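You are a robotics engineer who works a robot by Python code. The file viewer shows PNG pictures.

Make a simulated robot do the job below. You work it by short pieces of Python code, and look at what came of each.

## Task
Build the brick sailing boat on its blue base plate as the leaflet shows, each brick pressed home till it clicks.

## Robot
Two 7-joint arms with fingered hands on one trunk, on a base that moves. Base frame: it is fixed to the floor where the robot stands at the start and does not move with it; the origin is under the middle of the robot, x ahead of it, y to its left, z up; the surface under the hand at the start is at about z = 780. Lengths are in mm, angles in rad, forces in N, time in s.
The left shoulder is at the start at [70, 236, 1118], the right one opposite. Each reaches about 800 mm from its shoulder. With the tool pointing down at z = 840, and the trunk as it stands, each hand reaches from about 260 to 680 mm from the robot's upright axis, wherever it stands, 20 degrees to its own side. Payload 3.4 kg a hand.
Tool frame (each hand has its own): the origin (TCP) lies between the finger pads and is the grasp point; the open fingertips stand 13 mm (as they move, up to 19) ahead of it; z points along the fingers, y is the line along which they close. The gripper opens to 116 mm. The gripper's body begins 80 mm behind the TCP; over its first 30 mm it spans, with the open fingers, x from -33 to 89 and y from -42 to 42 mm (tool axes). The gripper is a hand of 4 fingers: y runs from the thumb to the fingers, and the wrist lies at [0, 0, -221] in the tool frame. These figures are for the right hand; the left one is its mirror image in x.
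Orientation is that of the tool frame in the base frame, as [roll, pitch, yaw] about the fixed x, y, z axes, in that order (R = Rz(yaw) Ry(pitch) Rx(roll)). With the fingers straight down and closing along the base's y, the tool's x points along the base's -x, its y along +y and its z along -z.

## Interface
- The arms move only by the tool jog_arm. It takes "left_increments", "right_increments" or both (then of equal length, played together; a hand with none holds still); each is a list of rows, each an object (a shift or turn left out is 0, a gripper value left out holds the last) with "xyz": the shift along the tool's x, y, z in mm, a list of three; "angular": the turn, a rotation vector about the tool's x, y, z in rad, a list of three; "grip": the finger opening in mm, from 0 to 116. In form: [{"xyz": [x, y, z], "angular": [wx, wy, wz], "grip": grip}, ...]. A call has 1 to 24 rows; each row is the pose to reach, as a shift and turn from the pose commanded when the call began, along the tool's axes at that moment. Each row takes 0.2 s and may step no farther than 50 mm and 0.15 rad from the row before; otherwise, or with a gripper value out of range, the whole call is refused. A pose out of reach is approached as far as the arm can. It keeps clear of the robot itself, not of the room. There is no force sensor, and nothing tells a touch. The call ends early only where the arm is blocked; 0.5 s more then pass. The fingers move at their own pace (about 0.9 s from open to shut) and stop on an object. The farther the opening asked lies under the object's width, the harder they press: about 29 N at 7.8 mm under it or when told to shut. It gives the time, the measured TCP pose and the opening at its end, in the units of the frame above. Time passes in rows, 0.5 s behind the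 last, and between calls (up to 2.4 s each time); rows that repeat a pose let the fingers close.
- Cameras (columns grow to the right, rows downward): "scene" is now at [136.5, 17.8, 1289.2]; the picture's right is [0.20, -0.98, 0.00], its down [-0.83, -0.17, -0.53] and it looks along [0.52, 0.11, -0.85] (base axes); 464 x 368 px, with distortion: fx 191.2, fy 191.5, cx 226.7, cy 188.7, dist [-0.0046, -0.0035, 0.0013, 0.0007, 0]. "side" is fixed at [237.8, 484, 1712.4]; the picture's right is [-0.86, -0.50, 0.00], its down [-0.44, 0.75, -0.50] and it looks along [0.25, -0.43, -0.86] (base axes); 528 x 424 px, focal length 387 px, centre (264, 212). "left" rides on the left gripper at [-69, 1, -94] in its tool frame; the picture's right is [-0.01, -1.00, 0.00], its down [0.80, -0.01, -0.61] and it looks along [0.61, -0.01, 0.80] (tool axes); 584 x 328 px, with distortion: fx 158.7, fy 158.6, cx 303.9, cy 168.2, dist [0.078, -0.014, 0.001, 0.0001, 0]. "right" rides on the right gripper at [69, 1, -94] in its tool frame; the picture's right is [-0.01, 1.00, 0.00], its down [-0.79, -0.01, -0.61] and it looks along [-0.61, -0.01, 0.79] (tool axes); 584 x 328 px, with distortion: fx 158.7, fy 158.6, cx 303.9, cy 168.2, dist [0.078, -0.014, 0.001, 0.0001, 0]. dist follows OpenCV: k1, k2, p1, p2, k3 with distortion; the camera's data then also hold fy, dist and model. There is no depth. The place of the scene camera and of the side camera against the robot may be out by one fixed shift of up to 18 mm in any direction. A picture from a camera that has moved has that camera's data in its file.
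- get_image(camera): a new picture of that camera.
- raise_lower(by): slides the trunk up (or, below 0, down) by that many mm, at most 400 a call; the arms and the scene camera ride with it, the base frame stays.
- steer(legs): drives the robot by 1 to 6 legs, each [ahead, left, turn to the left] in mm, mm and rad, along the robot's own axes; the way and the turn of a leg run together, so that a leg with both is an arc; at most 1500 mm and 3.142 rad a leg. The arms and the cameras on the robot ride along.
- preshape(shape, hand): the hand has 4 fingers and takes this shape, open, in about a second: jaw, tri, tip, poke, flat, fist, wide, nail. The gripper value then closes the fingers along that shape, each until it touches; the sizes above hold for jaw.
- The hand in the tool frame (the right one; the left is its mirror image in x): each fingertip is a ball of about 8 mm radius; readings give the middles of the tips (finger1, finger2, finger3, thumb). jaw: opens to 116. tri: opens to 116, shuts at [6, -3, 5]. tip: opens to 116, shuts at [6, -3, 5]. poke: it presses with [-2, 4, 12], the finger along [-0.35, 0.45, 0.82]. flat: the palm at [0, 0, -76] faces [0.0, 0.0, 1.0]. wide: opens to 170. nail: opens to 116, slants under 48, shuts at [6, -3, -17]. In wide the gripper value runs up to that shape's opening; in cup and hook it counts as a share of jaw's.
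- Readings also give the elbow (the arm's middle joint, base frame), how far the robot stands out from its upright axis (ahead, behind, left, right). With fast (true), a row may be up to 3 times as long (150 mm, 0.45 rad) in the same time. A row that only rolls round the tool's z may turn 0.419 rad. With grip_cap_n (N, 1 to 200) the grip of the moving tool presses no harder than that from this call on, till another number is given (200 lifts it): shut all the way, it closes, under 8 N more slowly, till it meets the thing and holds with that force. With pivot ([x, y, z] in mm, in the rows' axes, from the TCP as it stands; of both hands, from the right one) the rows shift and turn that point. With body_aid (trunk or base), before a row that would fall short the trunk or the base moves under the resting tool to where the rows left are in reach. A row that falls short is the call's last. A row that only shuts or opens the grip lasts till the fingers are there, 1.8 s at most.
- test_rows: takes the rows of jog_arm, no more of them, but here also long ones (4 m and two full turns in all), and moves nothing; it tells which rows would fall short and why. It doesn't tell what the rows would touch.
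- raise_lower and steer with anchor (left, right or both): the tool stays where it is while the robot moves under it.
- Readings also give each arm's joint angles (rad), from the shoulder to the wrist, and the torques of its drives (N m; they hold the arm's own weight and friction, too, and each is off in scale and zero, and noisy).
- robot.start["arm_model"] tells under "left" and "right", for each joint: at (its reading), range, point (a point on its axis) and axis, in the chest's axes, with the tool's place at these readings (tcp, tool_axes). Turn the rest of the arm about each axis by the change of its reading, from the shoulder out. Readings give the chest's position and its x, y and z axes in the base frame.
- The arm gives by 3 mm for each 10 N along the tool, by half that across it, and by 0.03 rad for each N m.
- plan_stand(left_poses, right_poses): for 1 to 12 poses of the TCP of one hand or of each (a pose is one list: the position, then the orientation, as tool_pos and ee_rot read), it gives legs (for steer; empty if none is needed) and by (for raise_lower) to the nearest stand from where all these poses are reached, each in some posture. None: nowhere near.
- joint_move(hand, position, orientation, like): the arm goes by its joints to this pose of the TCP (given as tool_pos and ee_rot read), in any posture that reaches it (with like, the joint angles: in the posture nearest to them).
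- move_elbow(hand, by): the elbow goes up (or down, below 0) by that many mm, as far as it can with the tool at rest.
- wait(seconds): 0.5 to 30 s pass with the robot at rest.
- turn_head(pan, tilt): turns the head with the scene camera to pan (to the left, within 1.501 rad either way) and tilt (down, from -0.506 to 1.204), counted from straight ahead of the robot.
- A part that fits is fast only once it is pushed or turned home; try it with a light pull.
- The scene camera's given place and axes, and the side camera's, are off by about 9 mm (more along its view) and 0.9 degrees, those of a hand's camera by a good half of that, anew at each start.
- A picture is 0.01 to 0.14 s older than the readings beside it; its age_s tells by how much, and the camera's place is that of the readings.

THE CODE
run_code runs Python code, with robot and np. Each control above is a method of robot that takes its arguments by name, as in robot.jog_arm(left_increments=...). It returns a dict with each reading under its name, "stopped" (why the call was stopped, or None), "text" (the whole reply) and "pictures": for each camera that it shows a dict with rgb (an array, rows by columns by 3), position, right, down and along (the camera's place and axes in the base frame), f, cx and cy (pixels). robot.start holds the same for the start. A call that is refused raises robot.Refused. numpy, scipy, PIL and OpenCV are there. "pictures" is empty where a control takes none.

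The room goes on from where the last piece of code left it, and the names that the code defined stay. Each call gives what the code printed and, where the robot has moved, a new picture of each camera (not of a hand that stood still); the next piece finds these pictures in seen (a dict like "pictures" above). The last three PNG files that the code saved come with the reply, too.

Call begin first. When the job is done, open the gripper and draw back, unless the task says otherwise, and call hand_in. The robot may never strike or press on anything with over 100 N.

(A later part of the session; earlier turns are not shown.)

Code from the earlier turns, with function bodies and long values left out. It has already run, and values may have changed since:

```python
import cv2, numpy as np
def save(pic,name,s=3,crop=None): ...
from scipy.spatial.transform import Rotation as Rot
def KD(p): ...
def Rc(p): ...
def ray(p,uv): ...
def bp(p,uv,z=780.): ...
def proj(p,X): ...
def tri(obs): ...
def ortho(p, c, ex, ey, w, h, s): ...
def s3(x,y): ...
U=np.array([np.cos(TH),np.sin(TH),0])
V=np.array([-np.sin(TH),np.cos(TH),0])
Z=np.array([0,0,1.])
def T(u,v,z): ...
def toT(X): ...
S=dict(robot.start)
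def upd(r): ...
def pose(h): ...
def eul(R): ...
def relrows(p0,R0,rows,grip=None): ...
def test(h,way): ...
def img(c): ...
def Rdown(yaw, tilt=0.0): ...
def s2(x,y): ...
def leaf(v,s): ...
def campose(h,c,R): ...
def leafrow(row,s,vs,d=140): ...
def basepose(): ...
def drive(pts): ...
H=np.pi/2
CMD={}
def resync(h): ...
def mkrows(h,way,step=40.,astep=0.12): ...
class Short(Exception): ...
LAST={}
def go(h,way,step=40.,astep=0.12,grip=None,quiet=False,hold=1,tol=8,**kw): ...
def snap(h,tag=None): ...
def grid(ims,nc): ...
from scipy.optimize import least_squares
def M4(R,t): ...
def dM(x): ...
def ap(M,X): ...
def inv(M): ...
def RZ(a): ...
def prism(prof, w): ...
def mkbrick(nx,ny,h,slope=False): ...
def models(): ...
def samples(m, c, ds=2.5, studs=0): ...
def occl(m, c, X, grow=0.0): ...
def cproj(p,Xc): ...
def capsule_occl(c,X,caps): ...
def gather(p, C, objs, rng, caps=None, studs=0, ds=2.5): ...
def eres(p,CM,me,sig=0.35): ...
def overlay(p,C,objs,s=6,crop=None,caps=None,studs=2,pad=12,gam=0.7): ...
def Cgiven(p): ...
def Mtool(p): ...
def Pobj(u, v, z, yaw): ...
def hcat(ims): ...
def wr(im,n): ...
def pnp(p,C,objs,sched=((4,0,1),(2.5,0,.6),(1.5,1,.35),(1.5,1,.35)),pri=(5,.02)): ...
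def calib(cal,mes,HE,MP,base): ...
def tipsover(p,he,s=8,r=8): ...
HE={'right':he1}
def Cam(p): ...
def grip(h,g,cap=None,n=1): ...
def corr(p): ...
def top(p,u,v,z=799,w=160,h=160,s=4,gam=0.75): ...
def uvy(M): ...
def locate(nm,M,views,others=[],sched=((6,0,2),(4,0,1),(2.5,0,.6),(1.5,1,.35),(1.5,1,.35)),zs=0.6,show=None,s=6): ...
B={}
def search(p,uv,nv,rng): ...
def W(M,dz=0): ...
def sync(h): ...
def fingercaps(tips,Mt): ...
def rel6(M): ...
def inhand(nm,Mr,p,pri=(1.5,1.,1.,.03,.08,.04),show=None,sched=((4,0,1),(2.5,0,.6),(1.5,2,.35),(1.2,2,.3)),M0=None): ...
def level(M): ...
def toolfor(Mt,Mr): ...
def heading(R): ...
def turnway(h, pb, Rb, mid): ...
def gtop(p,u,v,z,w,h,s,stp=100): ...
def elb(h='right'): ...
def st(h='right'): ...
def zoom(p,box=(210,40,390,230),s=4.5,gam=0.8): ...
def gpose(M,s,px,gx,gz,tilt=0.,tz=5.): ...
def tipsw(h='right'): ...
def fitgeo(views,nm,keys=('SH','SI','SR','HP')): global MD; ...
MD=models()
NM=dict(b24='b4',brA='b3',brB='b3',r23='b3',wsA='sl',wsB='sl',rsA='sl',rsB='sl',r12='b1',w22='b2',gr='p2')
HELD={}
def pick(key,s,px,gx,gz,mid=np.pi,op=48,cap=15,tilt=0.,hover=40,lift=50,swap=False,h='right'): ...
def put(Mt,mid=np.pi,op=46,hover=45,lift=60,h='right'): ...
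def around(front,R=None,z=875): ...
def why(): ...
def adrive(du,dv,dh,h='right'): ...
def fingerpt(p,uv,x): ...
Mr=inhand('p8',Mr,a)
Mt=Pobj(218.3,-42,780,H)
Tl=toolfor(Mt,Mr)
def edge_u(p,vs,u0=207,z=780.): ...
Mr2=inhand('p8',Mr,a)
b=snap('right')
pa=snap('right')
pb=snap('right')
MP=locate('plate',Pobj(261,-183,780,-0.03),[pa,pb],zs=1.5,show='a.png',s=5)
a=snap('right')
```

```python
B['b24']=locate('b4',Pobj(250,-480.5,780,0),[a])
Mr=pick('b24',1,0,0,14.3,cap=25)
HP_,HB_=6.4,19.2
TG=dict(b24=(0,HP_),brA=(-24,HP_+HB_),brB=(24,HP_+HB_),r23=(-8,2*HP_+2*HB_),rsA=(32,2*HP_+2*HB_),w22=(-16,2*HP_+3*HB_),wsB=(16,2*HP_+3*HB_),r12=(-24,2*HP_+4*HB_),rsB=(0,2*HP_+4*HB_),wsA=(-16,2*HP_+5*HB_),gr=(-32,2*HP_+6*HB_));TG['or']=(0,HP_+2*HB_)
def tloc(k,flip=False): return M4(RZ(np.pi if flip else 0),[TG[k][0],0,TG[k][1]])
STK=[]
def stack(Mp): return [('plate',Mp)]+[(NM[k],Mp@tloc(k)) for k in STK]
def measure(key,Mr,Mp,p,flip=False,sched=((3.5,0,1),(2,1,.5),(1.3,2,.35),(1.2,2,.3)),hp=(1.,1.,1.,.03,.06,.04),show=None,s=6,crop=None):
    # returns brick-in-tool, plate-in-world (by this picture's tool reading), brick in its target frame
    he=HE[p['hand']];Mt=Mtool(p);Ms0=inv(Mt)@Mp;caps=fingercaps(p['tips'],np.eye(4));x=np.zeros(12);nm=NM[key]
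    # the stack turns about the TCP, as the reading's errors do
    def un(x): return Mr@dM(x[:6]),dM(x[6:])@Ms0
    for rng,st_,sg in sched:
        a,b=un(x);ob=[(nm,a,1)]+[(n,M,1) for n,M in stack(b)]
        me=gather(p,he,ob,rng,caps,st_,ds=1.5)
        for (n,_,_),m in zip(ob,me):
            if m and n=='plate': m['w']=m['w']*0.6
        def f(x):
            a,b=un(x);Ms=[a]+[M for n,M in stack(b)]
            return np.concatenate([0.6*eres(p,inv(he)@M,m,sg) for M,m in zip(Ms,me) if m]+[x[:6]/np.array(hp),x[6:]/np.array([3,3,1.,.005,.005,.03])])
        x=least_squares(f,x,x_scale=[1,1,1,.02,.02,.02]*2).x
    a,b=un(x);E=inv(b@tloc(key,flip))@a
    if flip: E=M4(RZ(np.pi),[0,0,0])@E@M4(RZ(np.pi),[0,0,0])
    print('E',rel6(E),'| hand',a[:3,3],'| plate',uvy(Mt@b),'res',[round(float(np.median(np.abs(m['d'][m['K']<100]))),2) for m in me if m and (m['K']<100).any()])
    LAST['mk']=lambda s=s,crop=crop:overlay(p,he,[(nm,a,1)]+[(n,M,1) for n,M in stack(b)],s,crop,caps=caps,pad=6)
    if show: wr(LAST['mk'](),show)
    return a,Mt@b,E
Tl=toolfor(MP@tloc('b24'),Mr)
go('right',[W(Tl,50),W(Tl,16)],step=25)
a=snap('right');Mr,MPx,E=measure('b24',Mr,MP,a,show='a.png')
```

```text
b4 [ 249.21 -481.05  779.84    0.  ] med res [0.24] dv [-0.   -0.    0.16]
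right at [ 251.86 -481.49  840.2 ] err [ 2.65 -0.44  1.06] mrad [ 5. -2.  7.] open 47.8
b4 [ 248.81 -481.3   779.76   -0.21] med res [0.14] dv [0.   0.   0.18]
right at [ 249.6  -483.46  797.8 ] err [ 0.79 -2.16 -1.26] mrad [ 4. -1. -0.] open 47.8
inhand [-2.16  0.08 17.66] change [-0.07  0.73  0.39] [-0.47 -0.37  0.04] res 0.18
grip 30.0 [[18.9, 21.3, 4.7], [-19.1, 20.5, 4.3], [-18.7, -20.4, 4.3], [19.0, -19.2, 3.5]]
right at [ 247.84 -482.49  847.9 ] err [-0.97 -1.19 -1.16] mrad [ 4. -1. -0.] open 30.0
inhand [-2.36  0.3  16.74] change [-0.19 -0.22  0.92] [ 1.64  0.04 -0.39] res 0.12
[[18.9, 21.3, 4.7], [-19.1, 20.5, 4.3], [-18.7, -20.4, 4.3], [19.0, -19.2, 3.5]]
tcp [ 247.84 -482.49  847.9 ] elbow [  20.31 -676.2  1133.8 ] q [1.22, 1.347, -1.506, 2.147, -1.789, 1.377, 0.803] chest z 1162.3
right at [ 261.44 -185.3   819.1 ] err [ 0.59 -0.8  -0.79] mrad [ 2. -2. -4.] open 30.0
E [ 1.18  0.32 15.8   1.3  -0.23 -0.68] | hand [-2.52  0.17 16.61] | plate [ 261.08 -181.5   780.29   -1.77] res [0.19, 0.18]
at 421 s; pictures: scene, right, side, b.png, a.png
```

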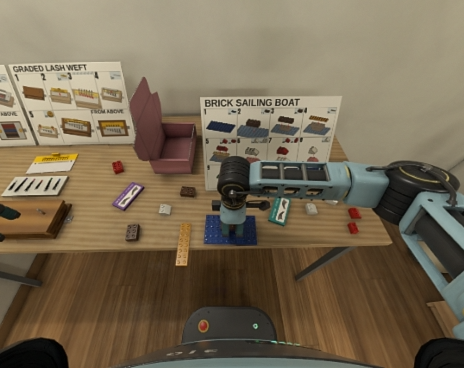

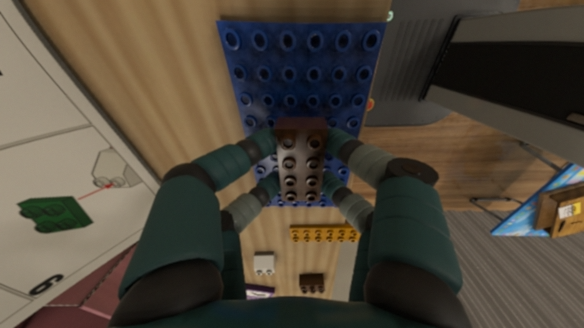

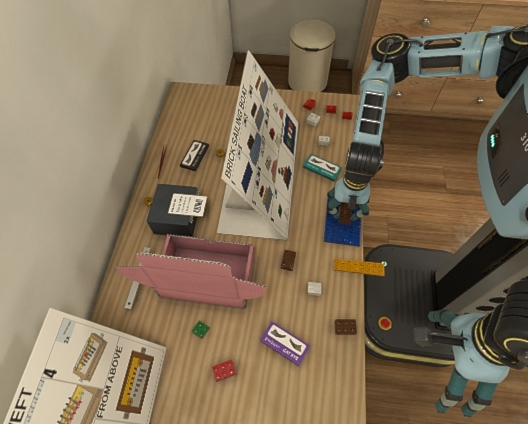

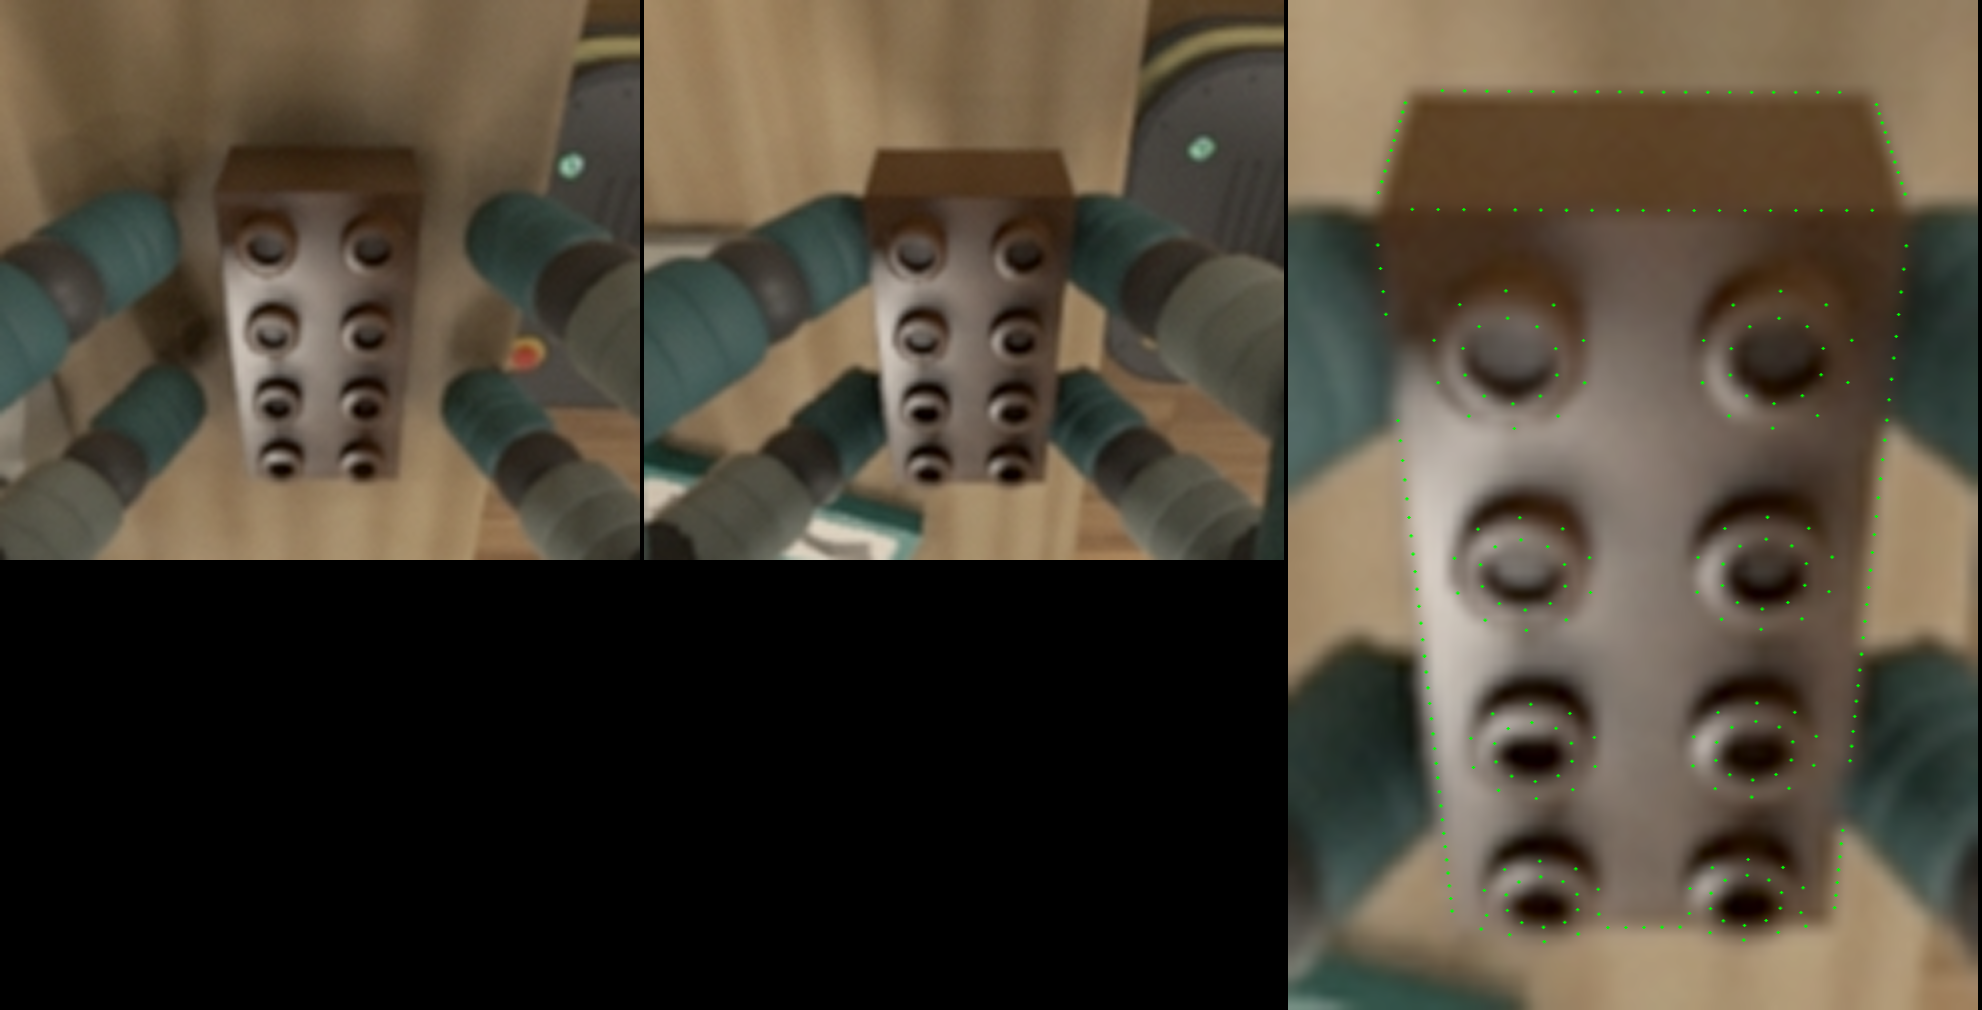

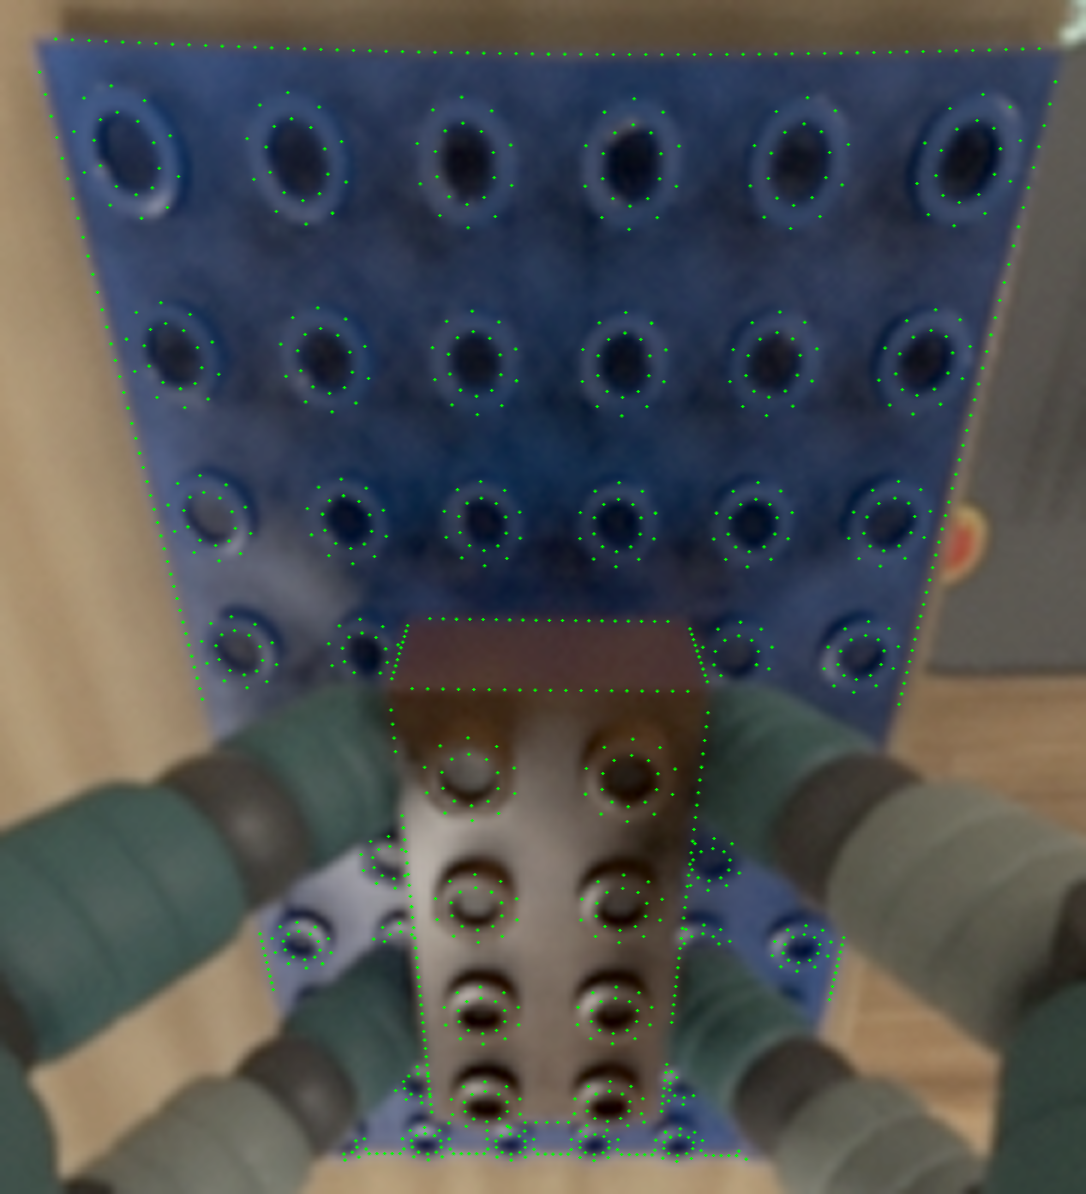

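```python
PL={}
def correct(E,dz,gt=0.7,off=(0,0),h='right',step=3,flip=False):
    # E: brick in its (unflipped) target frame
    Mtg=PL['Mp']@tloc(PL['key']);e=rel6(E)
    dw=Mtg[:3,:3]@(np.array([off[0],off[1],dz])-e[:3]);rv=Mtg[:3,:3]@(-np.radians(e[3:])*np.array([gt,gt,1]))
    c=(Mtg@E)[:3,3];Rr=Rot.from_rotvec(rv).as_matrix();p0,R0=CMD[h]
    go(h,[(c+Rr@(p0-c)+dw,Rr@R0)],step=step,quiet=True,hold=1,tol=20)
def look(show=None,**kw):
    a=snap('right');PL['pic']=a
    PL['Mr'],Mp,E=measure(PL['key'],PL['Mr'],PL['Mp'],a,flip=PL['flip'],show=show,**kw);PL['Mp']=level(Mp);PL['E']=E
    return E
def servo(dz,tol=0.3,n=5,gt=0.7,off=(0,0)):
    for i in range(n):
        correct(PL['E'],dz,gt,off);e=rel6(look())
        if np.hypot(e[0]-off[0],e[1]-off[1])<tol and abs(e[5])<0.4 and abs(e[2]-dz)<0.8: break
PL.update(key='b24',Mr=Mr,Mp=level(MPx),E=E,flip=False)
servo(9);servo(5.5)
wr(LAST['mk'](),'a.png')
```

```text
E [-0.21  0.42  8.85  0.27  0.29  0.26] | hand [-2.62  0.09 16.68] | plate [ 261.55 -182.09  779.8    -1.8 ] res [0.18, 0.12]
E [ 0.48  0.08  9.16  0.08 -0.41 -0.16] | hand [-2.58  0.15 16.65] | plate [ 261.57 -182.01  779.89   -2.01] res [0.18, 0.14]
E [ 0.53  0.02  9.23  0.22  0.06 -0.31] | hand [-2.49  0.09 16.56] | plate [ 262.12 -181.06  780.53   -1.72] res [0.16, 0.12]
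E [ 2.28 -0.2  10.11 -0.4   0.47  0.52] | hand [-2.49  0.05 16.6 ] | plate [ 260.04 -180.77  778.59   -1.89] res [0.19, 0.3]
E [-0.57 -0.3   8.94 -0.55  0.73  0.  ] | hand [-2.79  0.03 16.86] | plate [ 260.8  -180.75  779.01   -1.78] res [0.18, 0.33]
E [-0.78  0.43  5.26 -0.2   0.21 -0.03] | hand [-2.78  0.05 16.84] | plate [ 261.49 -180.54  780.3    -1.82] res [0.18, 0.35]
E [ 1.02  0.35  5.36  0.23 -0.54 -0.05] | hand [-2.71  0.06 16.81] | plate [ 261.04 -179.84  780.69   -1.82] res [0.18, 0.27]
E [-1.4  -1.12  6.28 -0.55 -0.09  0.02] | hand [-2.71  0.13 16.75] | plate [ 261.18 -180.86  779.47   -1.79] res [0.17, 0.33]
E [-2.03  0.02  4.79 -0.07 -0.58  0.01] | hand [-2.75  0.11 16.8 ] | plate [ 261.04 -181.11  779.68   -1.84] res [0.14, 0.09]
E [ 0.04 -0.15  5.64  0.25 -0.26 -0.03] | hand [-2.51  0.03 16.63] | plate [ 261.37 -182.74  779.04   -1.8 ] res [0.17, 0.11]
at 428 s; pictures: scene, right, side, a.png
```

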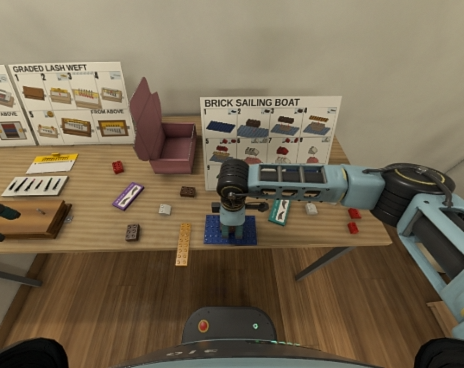

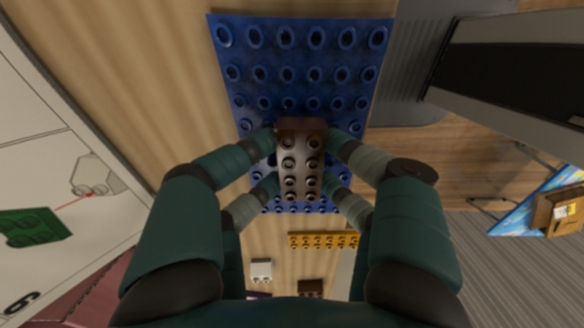

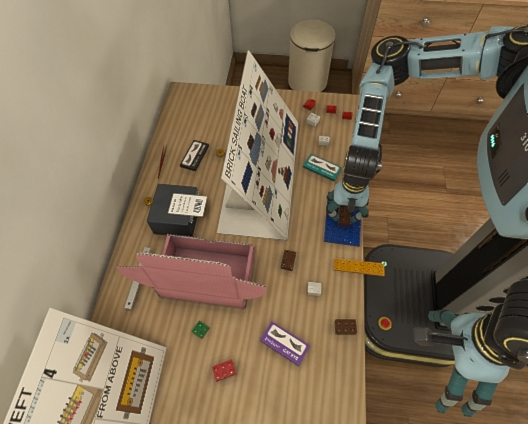

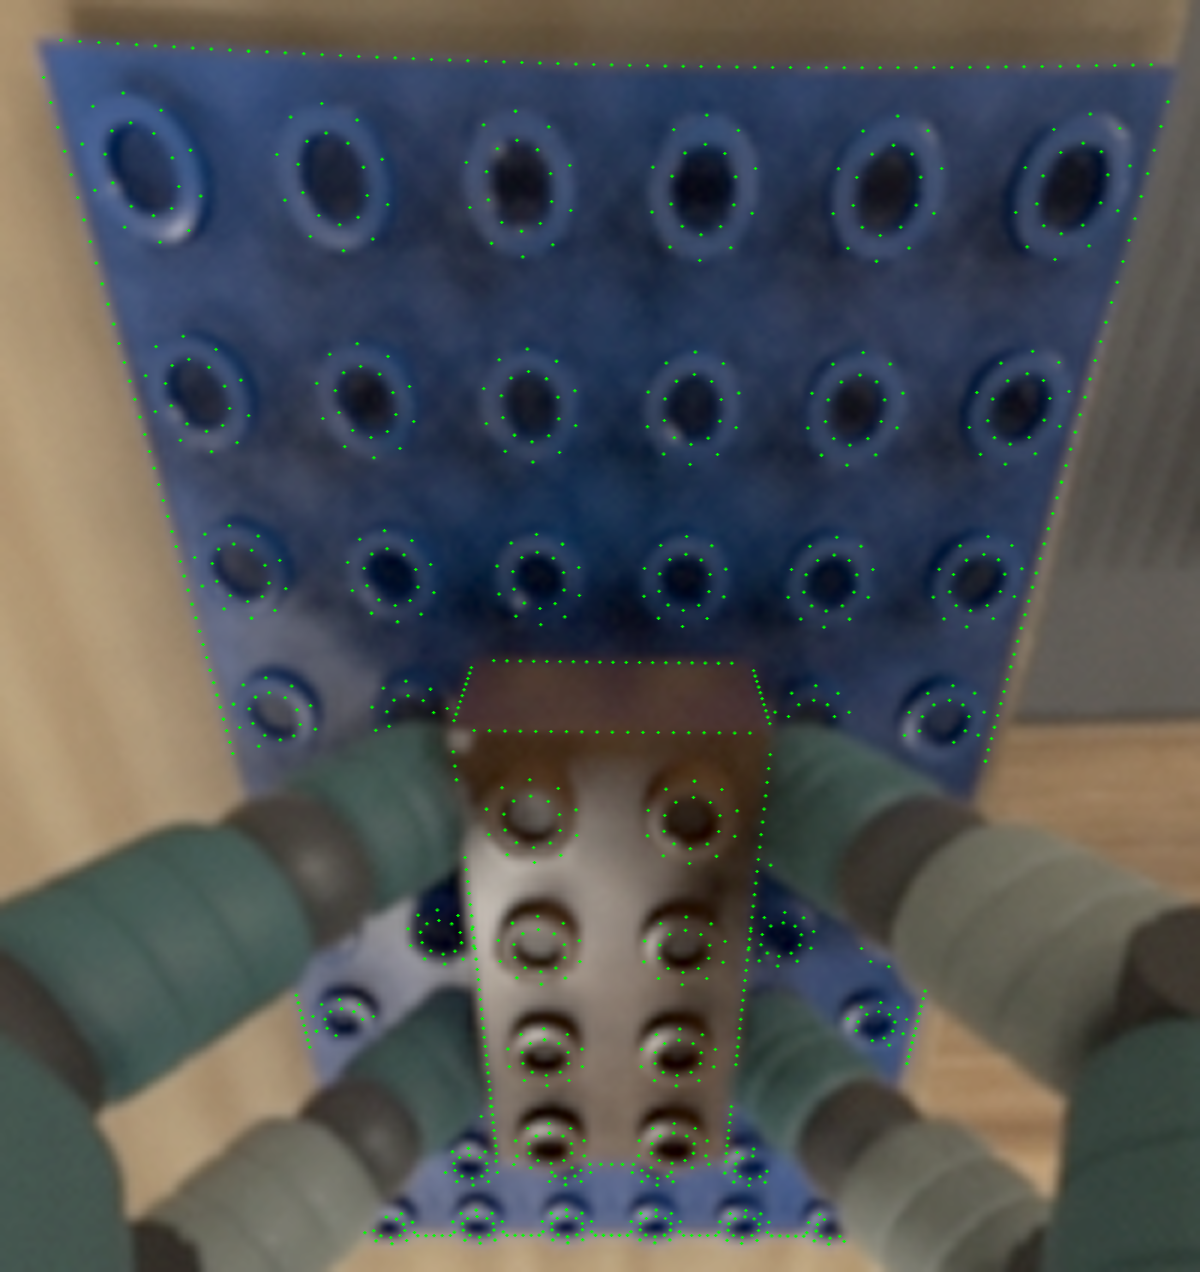

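```python
SCH=((6,0,2),(5,0,1.5),(3.5,0,1),(2.5,1,.7),(2,1,.5),(1.5,2,.4),(1.2,2,.3),(1.2,2,.3))
def measure(key,Mr,Mp,p,flip=False,sched=SCH,hp=(1.,1.,1.,.03,.06,.04),show=None,s=6,crop=None,hr=2.5):
    he=HE[p['hand']];Mt=Mtool(p);Ms0=inv(Mt)@Mp;caps=fingercaps(p['tips'],np.eye(4));x=np.zeros(12);nm=NM[key]
    def un(x): return Mr@dM(x[:6]),dM(x[6:])@Ms0
    for rng,st_,sg in sched:
        a,b=un(x);sk=stack(b)
        ob=[(nm,a,0)]+[(n,M,1) for n,M in sk]
        me=gather(p,he,ob,rng,caps,st_,ds=1.5)
        me[0]=gather(p,he,[(nm,a,1)]+[(n,M,0) for n,M in sk],min(rng,hr),caps,st_,ds=1.5)[0]
        if me[1]: me[1]['w']=me[1]['w']*0.6
        def f(x):
            a,b=un(x);Ms=[a]+[M for n,M in stack(b)]
            return np.concatenate([0.6*eres(p,inv(he)@M,m,sg) for M,m in zip(Ms,me) if m]+[x[:6]/np.array(hp),x[6:]/np.array([3,3,1.,.005,.005,.03])])
        x=least_squares(f,x,x_scale=[1,1,1,.02,.02,.02]*2).x
    a,b=un(x);E=inv(b@tloc(key,flip))@a
    if flip: E=M4(RZ(np.pi),[0,0,0])@E@M4(RZ(np.pi),[0,0,0])
    res=[round(float(np.median(np.abs(m['d'][m['K']<100]))),2) for m in me if m and (m['K']<100).any()]
    print('E',rel6(E),'| hand',a[:3,3],'| plate',uvy(Mt@b),'res',res);LAST['res']=res
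    LAST['mk']=lambda s=s,crop=crop:overlay(p,he,[(nm,a,1)]+[(n,M,1) for n,M in stack(b)],s,crop,caps=caps,pad=6)
    if show: wr(LAST['mk'](),show)
    return a,Mt@b,E
HIST=[]
def look(show=None,**kw):
    a=snap('right');PL['pic']=a;HIST.append(a)
    PL['Mr'],Mp,E=measure(PL['key'],PL['Mr0'],PL['Mp'],a,flip=PL['flip'],show=show,**kw)
    PL['Mp']=level(Mp);PL['Mp'][2,3]=0.5*Mp[2,3]+0.5*780;PL['E']=E
    return E
PL['Mr0']=PL['Mr'].copy();PL['Mp']=MP.copy()
def nudge(du=0,dv=0,dz=0,step=3,hold=1,h='right',**kw):
    go(h,[(CMD[h][0]+T(du,dv,dz),None)],step=step,quiet=True,hold=hold,tol=25,**kw)
    print('  cmd',toT(CMD[h][0]),'read',toT(pose(h)[0]),end=' ')
look();look()
for d in (2,2,-2,-2,2,-2):
    nudge(dz=d);look()
upd(robot.wait(seconds=1.));look()
```

```text
E [-0.03 -0.19  5.57  0.1  -0.23 -0.04] | hand [-2.59  0.08 16.68] | plate [ 261.36 -182.73  779.05   -1.79] res [0.18, 0.1]
E [ 0.07 -0.19  5.67  0.2  -0.27  0.04] | hand [-2.48  0.07 16.59] | plate [ 261.37 -182.74  779.04   -1.8 ] res [0.15, 0.11]
  cmd [ 260.96 -184.03  810.59] read [ 261.86 -184.83  809.4 ] E [ 0.24  0.54  7.21  0.17 -0.29  0.09] | hand [-2.56  0.07 16.65] | plate [ 261.21 -181.93  779.14   -1.81] res [0.16, 0.12]
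  cmd [ 260.96 -184.03  812.59] read [ 260.77 -183.82  812.4 ] E [-0.38  0.32  9.15  0.34 -0.26  0.08] | hand [-2.47 -0.01 16.59] | plate [ 260.4  -181.7   780.26   -1.82] res [0.18, 0.13]
  cmd [ 260.96 -184.03  810.59] read [ 260.89 -185.07  809.8 ] E [ 0.05  0.05  7.86  0.26 -0.2   0.08] | hand [-2.53  0.05 16.63] | plate [ 260.72 -182.41  778.92   -1.82] res [0.16, 0.13]
  cmd [ 260.96 -184.03  808.59] read [ 261.48 -184.45  807.2 ] E [ 0.37  0.03  5.21  0.4  -0.3   0.08] | hand [-2.41 -0.01 16.53] | plate [ 261.41 -181.67  779.06   -1.83] res [0.15, 0.14]
  cmd [ 260.96 -184.03  810.59] read [ 261.29 -185.89  810.5 ] E [ 0.54  0.61  6.91  0.29 -0.19  0.1 ] | hand [-2.48  0.02 16.62] | plate [ 260.63 -182.8   780.57   -1.83] res [0.16, 0.12]
  cmd [ 260.96 -184.03  808.59] read [ 260.7  -184.99  808.5 ] E [-0.24  0.28  4.74  0.29 -0.24 -0.03] | hand [-2.56  0.04 16.65] | plate [ 260.3  -182.65  780.71   -1.77] res [0.15, 0.14]
E [-0.32  0.12  4.65  0.19 -0.19 -0.05] | hand [-2.58  0.06 16.69] | plate [ 260.31 -182.5   780.67   -1.79] res [0.19, 0.13]
at 433 s; pictures: scene, side
```

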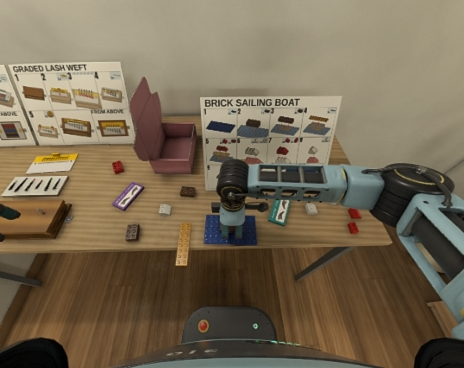

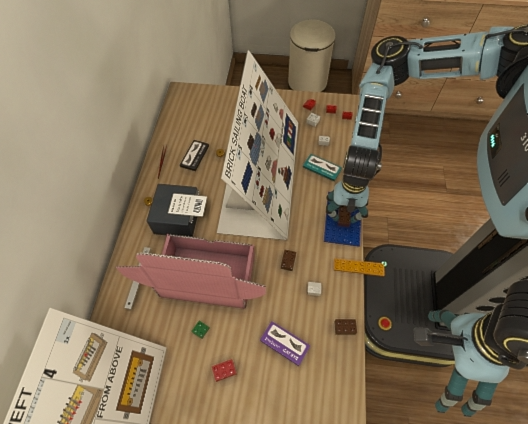

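```python
def tq(): print('     tq',S['right_joint torques'][:4],'tips',np.array(S['right_fingertips'])[:,2])
tq()
for d in (-1.5,-1.5,-1.5,-1.5):
    nudge(dz=d);look();tq()
wr(LAST['mk'](),'a.png')
```

```text
tq [14.88, -1.04, 3.53, 2.03] tips [4.7 4.3 4.3 3.5]
  cmd [ 260.96 -184.03  807.09] read [ 261.14 -185.5   806.  ] E [ 0.08  0.17  3.4   0.2  -0.29 -0.07] | hand [-2.68  0.   16.73] | plate [ 260.91 -182.65  779.48   -1.78] res [0.16, 0.13]
     tq [13.69, -0.53, 3.45, 2.28] tips [4.7 4.3 4.3 3.5]
  cmd [ 260.96 -184.03  805.59] read [ 261.88 -185.28  805.3 ] E [-0.44  0.06  2.98  0.01 -0.3  -0.36] | hand [-2.61  0.02 16.55] | plate [ 261.73 -183.03  779.37   -1.55] res [0.17, 0.11]
     tq [12.73, -0.78, 2.67, 1.72] tips [4.7 4.3 3.4 3.5]
  cmd [ 260.96 -184.03  804.09] read [ 261.84 -185.37  805.1 ] E [-0.76  0.08  2.83  0.15  0.4  -0.35] | hand [-2.94 -0.04 16.5 ] | plate [ 261.77 -183.12  779.38   -1.55] res [0.2, 0.1]
     tq [11.56, -0.77, 1.86, 1.37] tips [4.7 4.3 3.4 3.5]
  cmd [ 260.96 -184.03  802.59] read [ 261.75 -185.33  804.9 ] E [-0.44  0.13  2.63  0.29 -0.25 -0.37] | hand [-2.63 -0.1  16.5 ] | plate [ 261.69 -183.08  779.37   -1.54] res [0.2, 0.1]
     tq [10.74, -0.88, 1.53, 1.12] tips [4.7 4.3 3.4 3.5]
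at 435 s; pictures: scene, side, a.png
```

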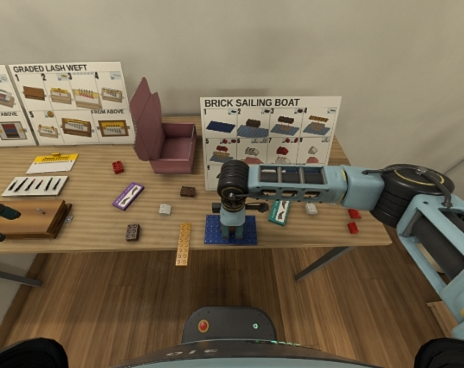

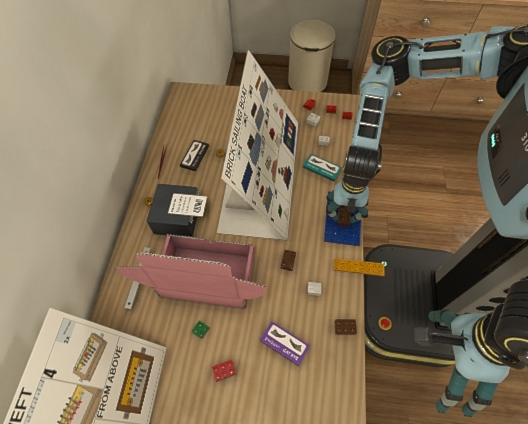

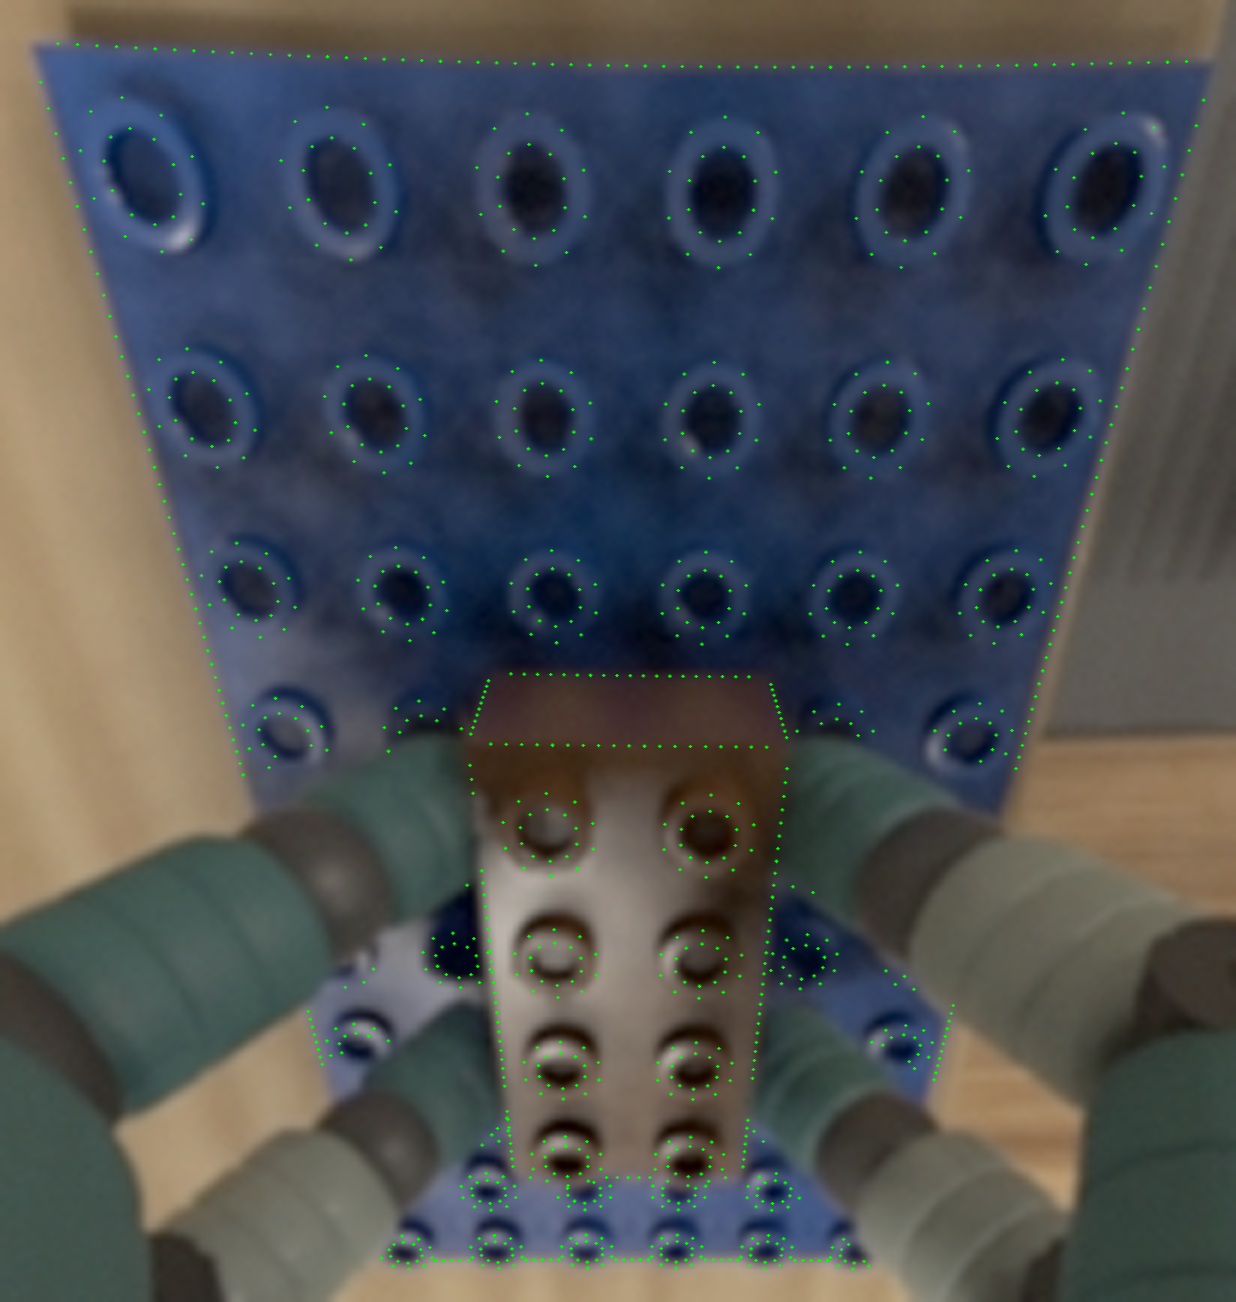

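```python
for d in (-2,-2,-2):
    nudge(dz=d);e=rel6(look());tq()
    if e[2]<1.2: break
wr(LAST['mk'](),'a.png')
```

```text
cmd [ 260.96 -184.03  800.59] read [ 261.14 -186.26  805.2 ] E [-0.68  0.09  2.79 -0.21  0.14 -0.2 ] | hand [-2.91 -0.04 16.06] | plate [ 261.06 -183.95  779.95   -1.55] res [0.17, 0.1]
     tq [9.53, -1.14, 1.03, 0.28] tips [4.4 2.5 3.4 3.1]
  cmd [ 260.96 -184.03  798.59] read [ 261.04 -186.22  804.7 ] E [-0.63  0.16  2.37 -0.04 -0.12 -0.15] | hand [-2.86 -0.16 15.88] | plate [ 261.02 -183.9   780.06   -1.55] res [0.15, 0.1]
     tq [7.48, -0.13, -0.7, 0.34] tips [4.4 2.5 3.4 3.1]
  cmd [ 260.96 -184.03  796.59] read [ 260.74 -185.66  805.5 ] E [-0.51  0.1   2.37 -0.07 -0.21 -0.1 ] | hand [-2.73  0.09 15.7 ] | plate [ 260.5  -183.33  781.04   -1.56] res [0.14, 0.11]
     tq [6.36, -0.65, -1.36, -1.27] tips [3.5 2.5 4.6 3.1]
at 437 s; pictures: scene, side, a.png
```

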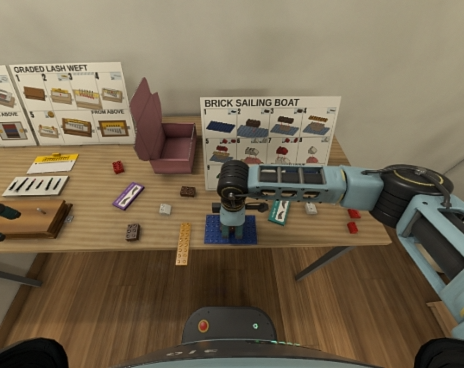

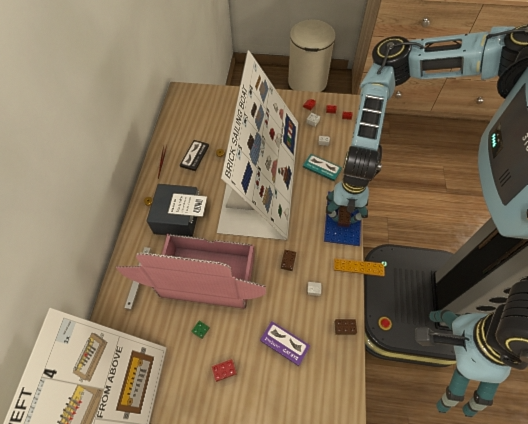

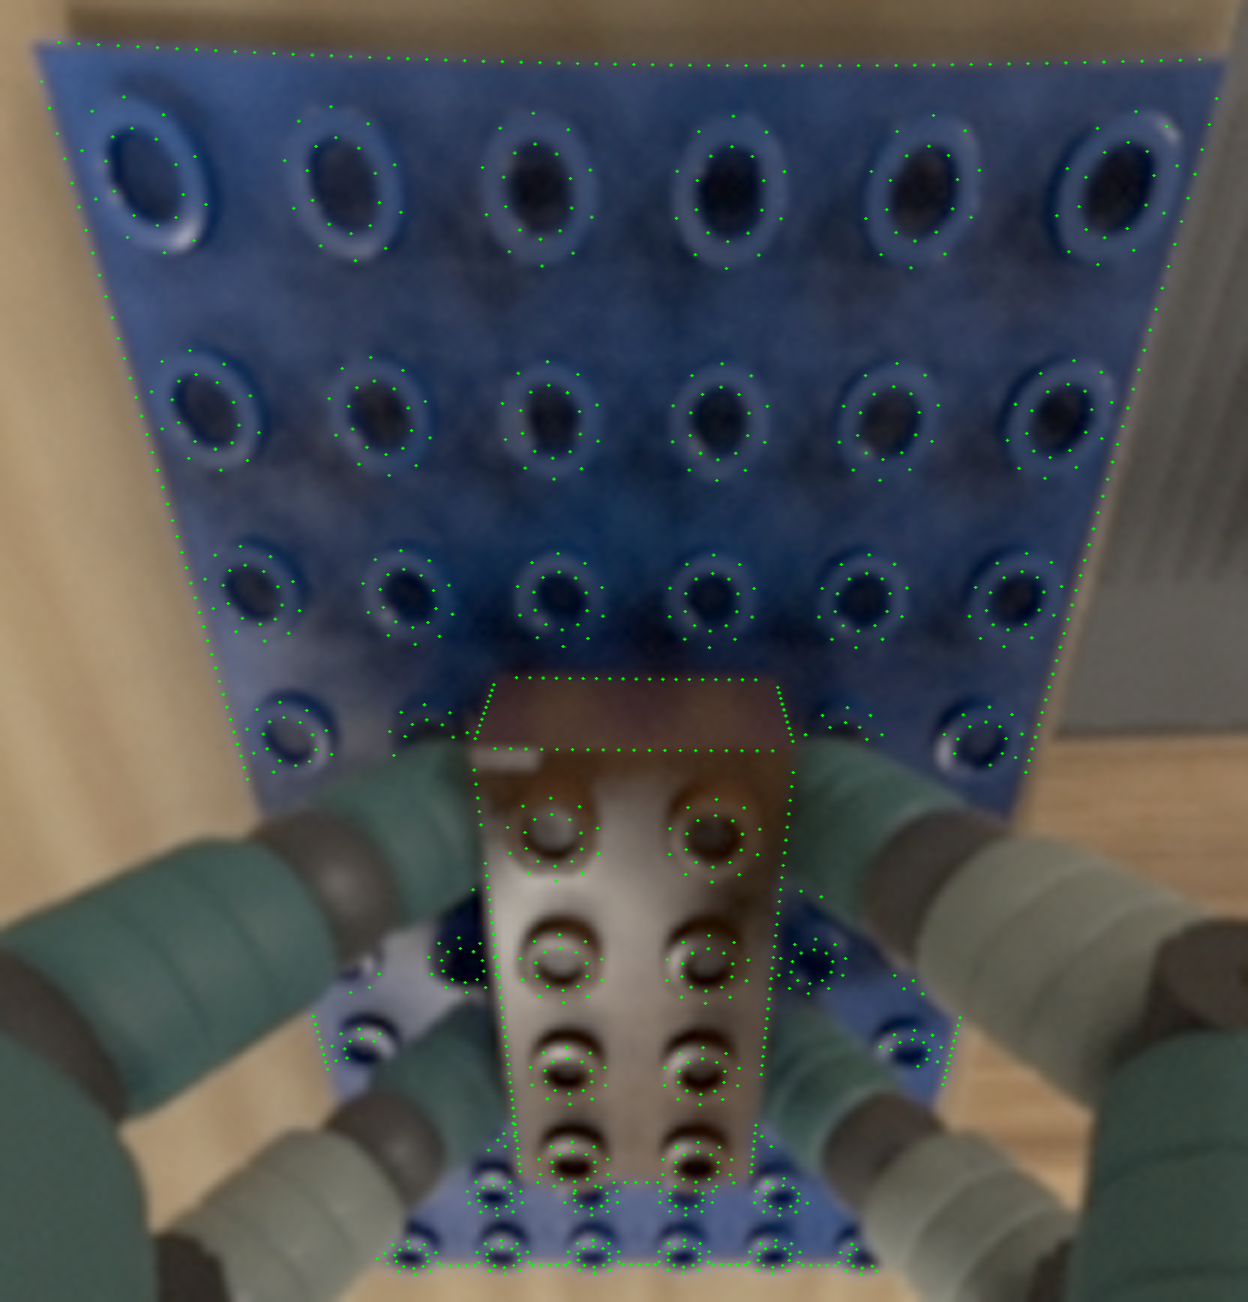

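```python
nudge(dz=8);look();tq()
grip('right',46)
a=snap('right');look()
nudge(dz=35,step=12);print()
def aimcam(h,target,head,elev,dist,pitch_off=0.28):
    # camera looks at target along table heading 'head', 'elev' rad below horizontal; target shows pitch_off from the tool axis
    d=(U*np.cos(head)+V*np.sin(head))*np.cos(elev)-Z*np.sin(elev)
    R=Rdown(head,H-elev-pitch_off)
    if h=='left': R=R@RZ(np.pi)
    return campose(h,np.array(target)-d*dist,R),R
c0=ap(MP,[0,0,16])
w=aimcam('right',c0,H,0.5,165)
print(toT(w[0]),test('right',[w]))
go('right',[(w[0]+20*Z,w[1]),w]);s1=snap('right')
w=aimcam('right',c0,0.35,0.5,165);print(toT(w[0]),test('right',[w]))
wr(zoom(s1,(200,40,410,200),6),'a.png')
```

```text
cmd [ 260.96 -184.03  804.59] read [ 262.62 -185.59  806.2 ] E [-0.71  0.09  2.45 -0.28  0.53 -0.21] | hand [-2.94  0.16 16.28] | plate [ 262.24 -183.29  781.08   -1.54] res [0.12, 0.12]
     tq [13.86, -1.6, 3.24, 2.49] tips [3.5 4.  4.6 3.1]
grip 46.7 [[18.6, 29.7, 3.7], [-18.7, 30.2, 4.2], [-18.9, -30.8, 5.5], [18.5, -31.4, 3.2]]
E [-0.54  0.05  2.36 -0.16 -0.03 -0.05] | hand [-2.51 -0.2  15.61] | plate [ 259.97 -182.5   779.94   -1.49] res [0.25, 0.11]
  cmd [ 260.96 -184.03  839.59] read [ 262.22 -187.27  838.4 ] 
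[ 261.61 -211.58  858.8 ] every row is in reach
right fingertips at the last pose, as now bent (base frame): [[298.0, -111.0, 842.0], [287.0, -87.0, 869.0], [344.0, -62.0, 869.0], [355.0, -87.0, 844.0]]
right at [ 262.05 -213.31  858.5 ] err [ 0.44 -1.73 -0.3 ] mrad [ 3. -1. -4.] open 45.9
[ 233.29 -193.17  858.8 ] every row is in reach
right fingertips at the last pose, as now bent (base frame): [[262.0, -70.0, 841.0], [282.0, -51.0, 868.0], [324.0, -96.0, 868.0], [305.0, -115.0, 843.0]]
at 442 s; pictures: scene, right, side, a.png
```

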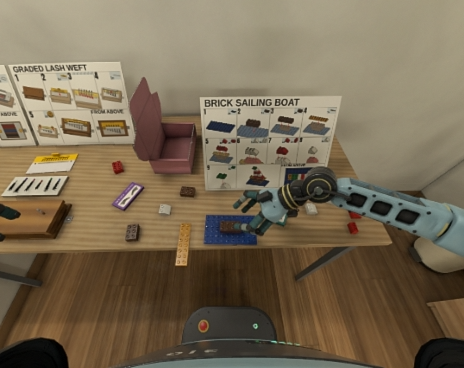

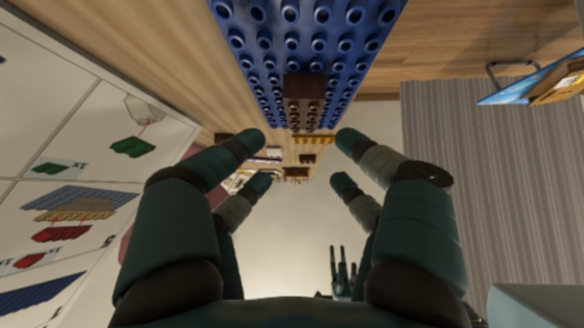

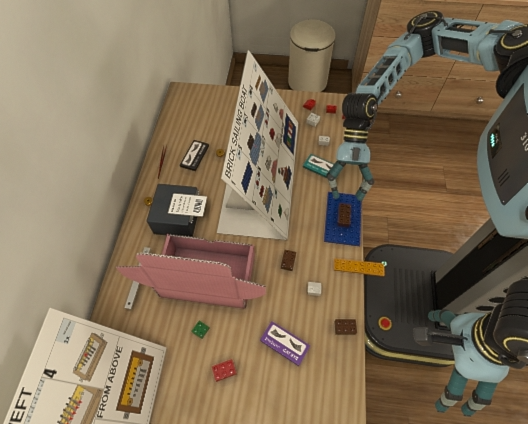

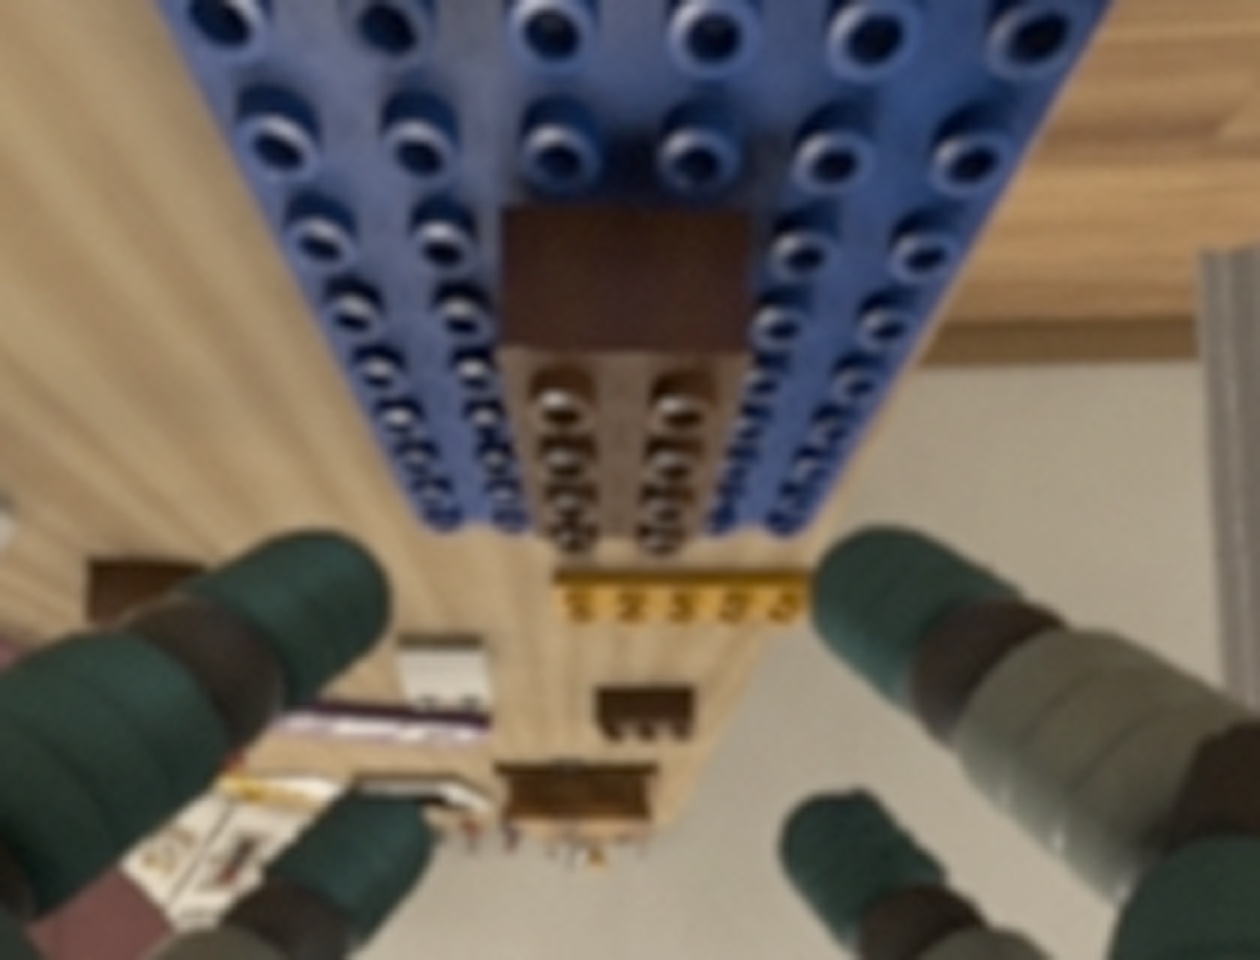

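```python
top1=a
go('right',[(w[0]+15*Z,w[1]),w]);s2_=snap('right');st()
def seat(keys,views,Mp,E0=None,sched=SCH,show=None,s=6,pri=(2,2,3,.05,.05,.05),only=True):
    # free 6-dof offsets of the bricks 'keys' against the stack, from several views
    n=len(views);k=len(keys);x=np.zeros(6*k+6*n)
    if E0 is not None: x[:6*k]=np.ravel(E0)
    x0=x[:6*k].copy();base=[kk for kk in STK if kk not in keys]
    def objs(x,i):
        b=dM(x[6*k+6*i:6*k+6*i+6])@inv(Mtool(views[i]))@Mp
        return [(NM[kk],b@tloc(kk)@dM(x[6*j:6*j+6])) for j,kk in enumerate(keys)]+[('plate',b)]+[(NM[kk],b@tloc(kk)) for kk in base]
    caps=[fingercaps(p['tips'],np.eye(4)) for p in views]
    for it,(rng,st_,sg) in enumerate(sched):
        me=[gather(p,HE[p['hand']],[(a,b,1) for a,b in objs(x,i)],rng,caps[i],st_,ds=1.5) for i,p in enumerate(views)]
        for m in me:
            if m[k]: m[k]['w']=m[k]['w']*0.6
        def f(x):
            r=[(x[:6*k]-x0)/np.tile(pri,k)*(10 if it<2 else 1),x[6*k:]/np.tile([3,3,2,.006,.006,.02],n)]
            for i,p in enumerate(views):
                Ci=inv(HE[p['hand']]);r+=[0.6*eres(p,Ci@M,m,sg) for (_,M),m in zip(objs(x,i),me[i]) if m]
            return np.concatenate(r)
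        x=least_squares(f,x,x_scale=[1,1,1,.02,.02,.02]*(k+n),max_nfev=12).x
    for j,kk in enumerate(keys): print('seat',kk,rel6(dM(x[6*j:6*j+6])))
    print('  res',[[round(float(np.median(np.abs(m['d'][m['K']<100]))),2) for m in mm if m and (m['K']<100).any()] for mm in me])
    Mps=[Mtool(p)@objs(x,i)[k][1] for i,p in enumerate(views)];print('  plate',uvy(Mps[-1]));LAST['Mp']=level(Mps[-1])
    if show:
        ims=[]
        for i,p in enumerate(views):
            ob=objs(x,i);crop=None
            if only:
                uv=np.vstack([cproj(p,ap(inv(HE[p['hand']])@M,MD[nn]['V'])) for nn,M in ob[:k]])
                crop=(max(0,int(uv[:,0].min())-18),max(0,int(uv[:,1].min())-18),min(584,int(uv[:,0].max())+18),min(328,int(uv[:,1].max())+18))
            ims.append(overlay(p,HE[p['hand']],[(a,b,1) for a,b in ob],s,crop,caps=caps[i]))
        wr(hcat(ims),show)
    return x[:6*k].reshape(k,6)
E1=seat(['b24'],[top1,s1,s2_],PL['Mp'],E0=[0,0,2.5,0,0,0],show='a.png')
wr(zoom(s2_,(200,20,410,180),6)[::-1,::-1].copy(),'b.png')
```

```text
right at [ 234.02 -196.72  857.1 ] err [ 0.73 -3.55 -1.7 ] mrad [-1. -4. -5.] open 45.9
tcp [ 234.02 -196.72  857.1 ] elbow [ 191.74 -515.12 1117.2 ] q [1.461, 0.442, -2.114, 2.402, 0.257, -1.452, 0.311] chest z 1161.6
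seat b24 [ 0.03  0.11  2.78  0.21 -0.22 -0.01]
  res [[0.35, 0.12], [0.22, 0.14], [0.27, 0.12]]
  plate [ 260.88 -183.66  779.48   -1.52]
at 446 s; pictures: scene, right, side, a.png, b.png
```

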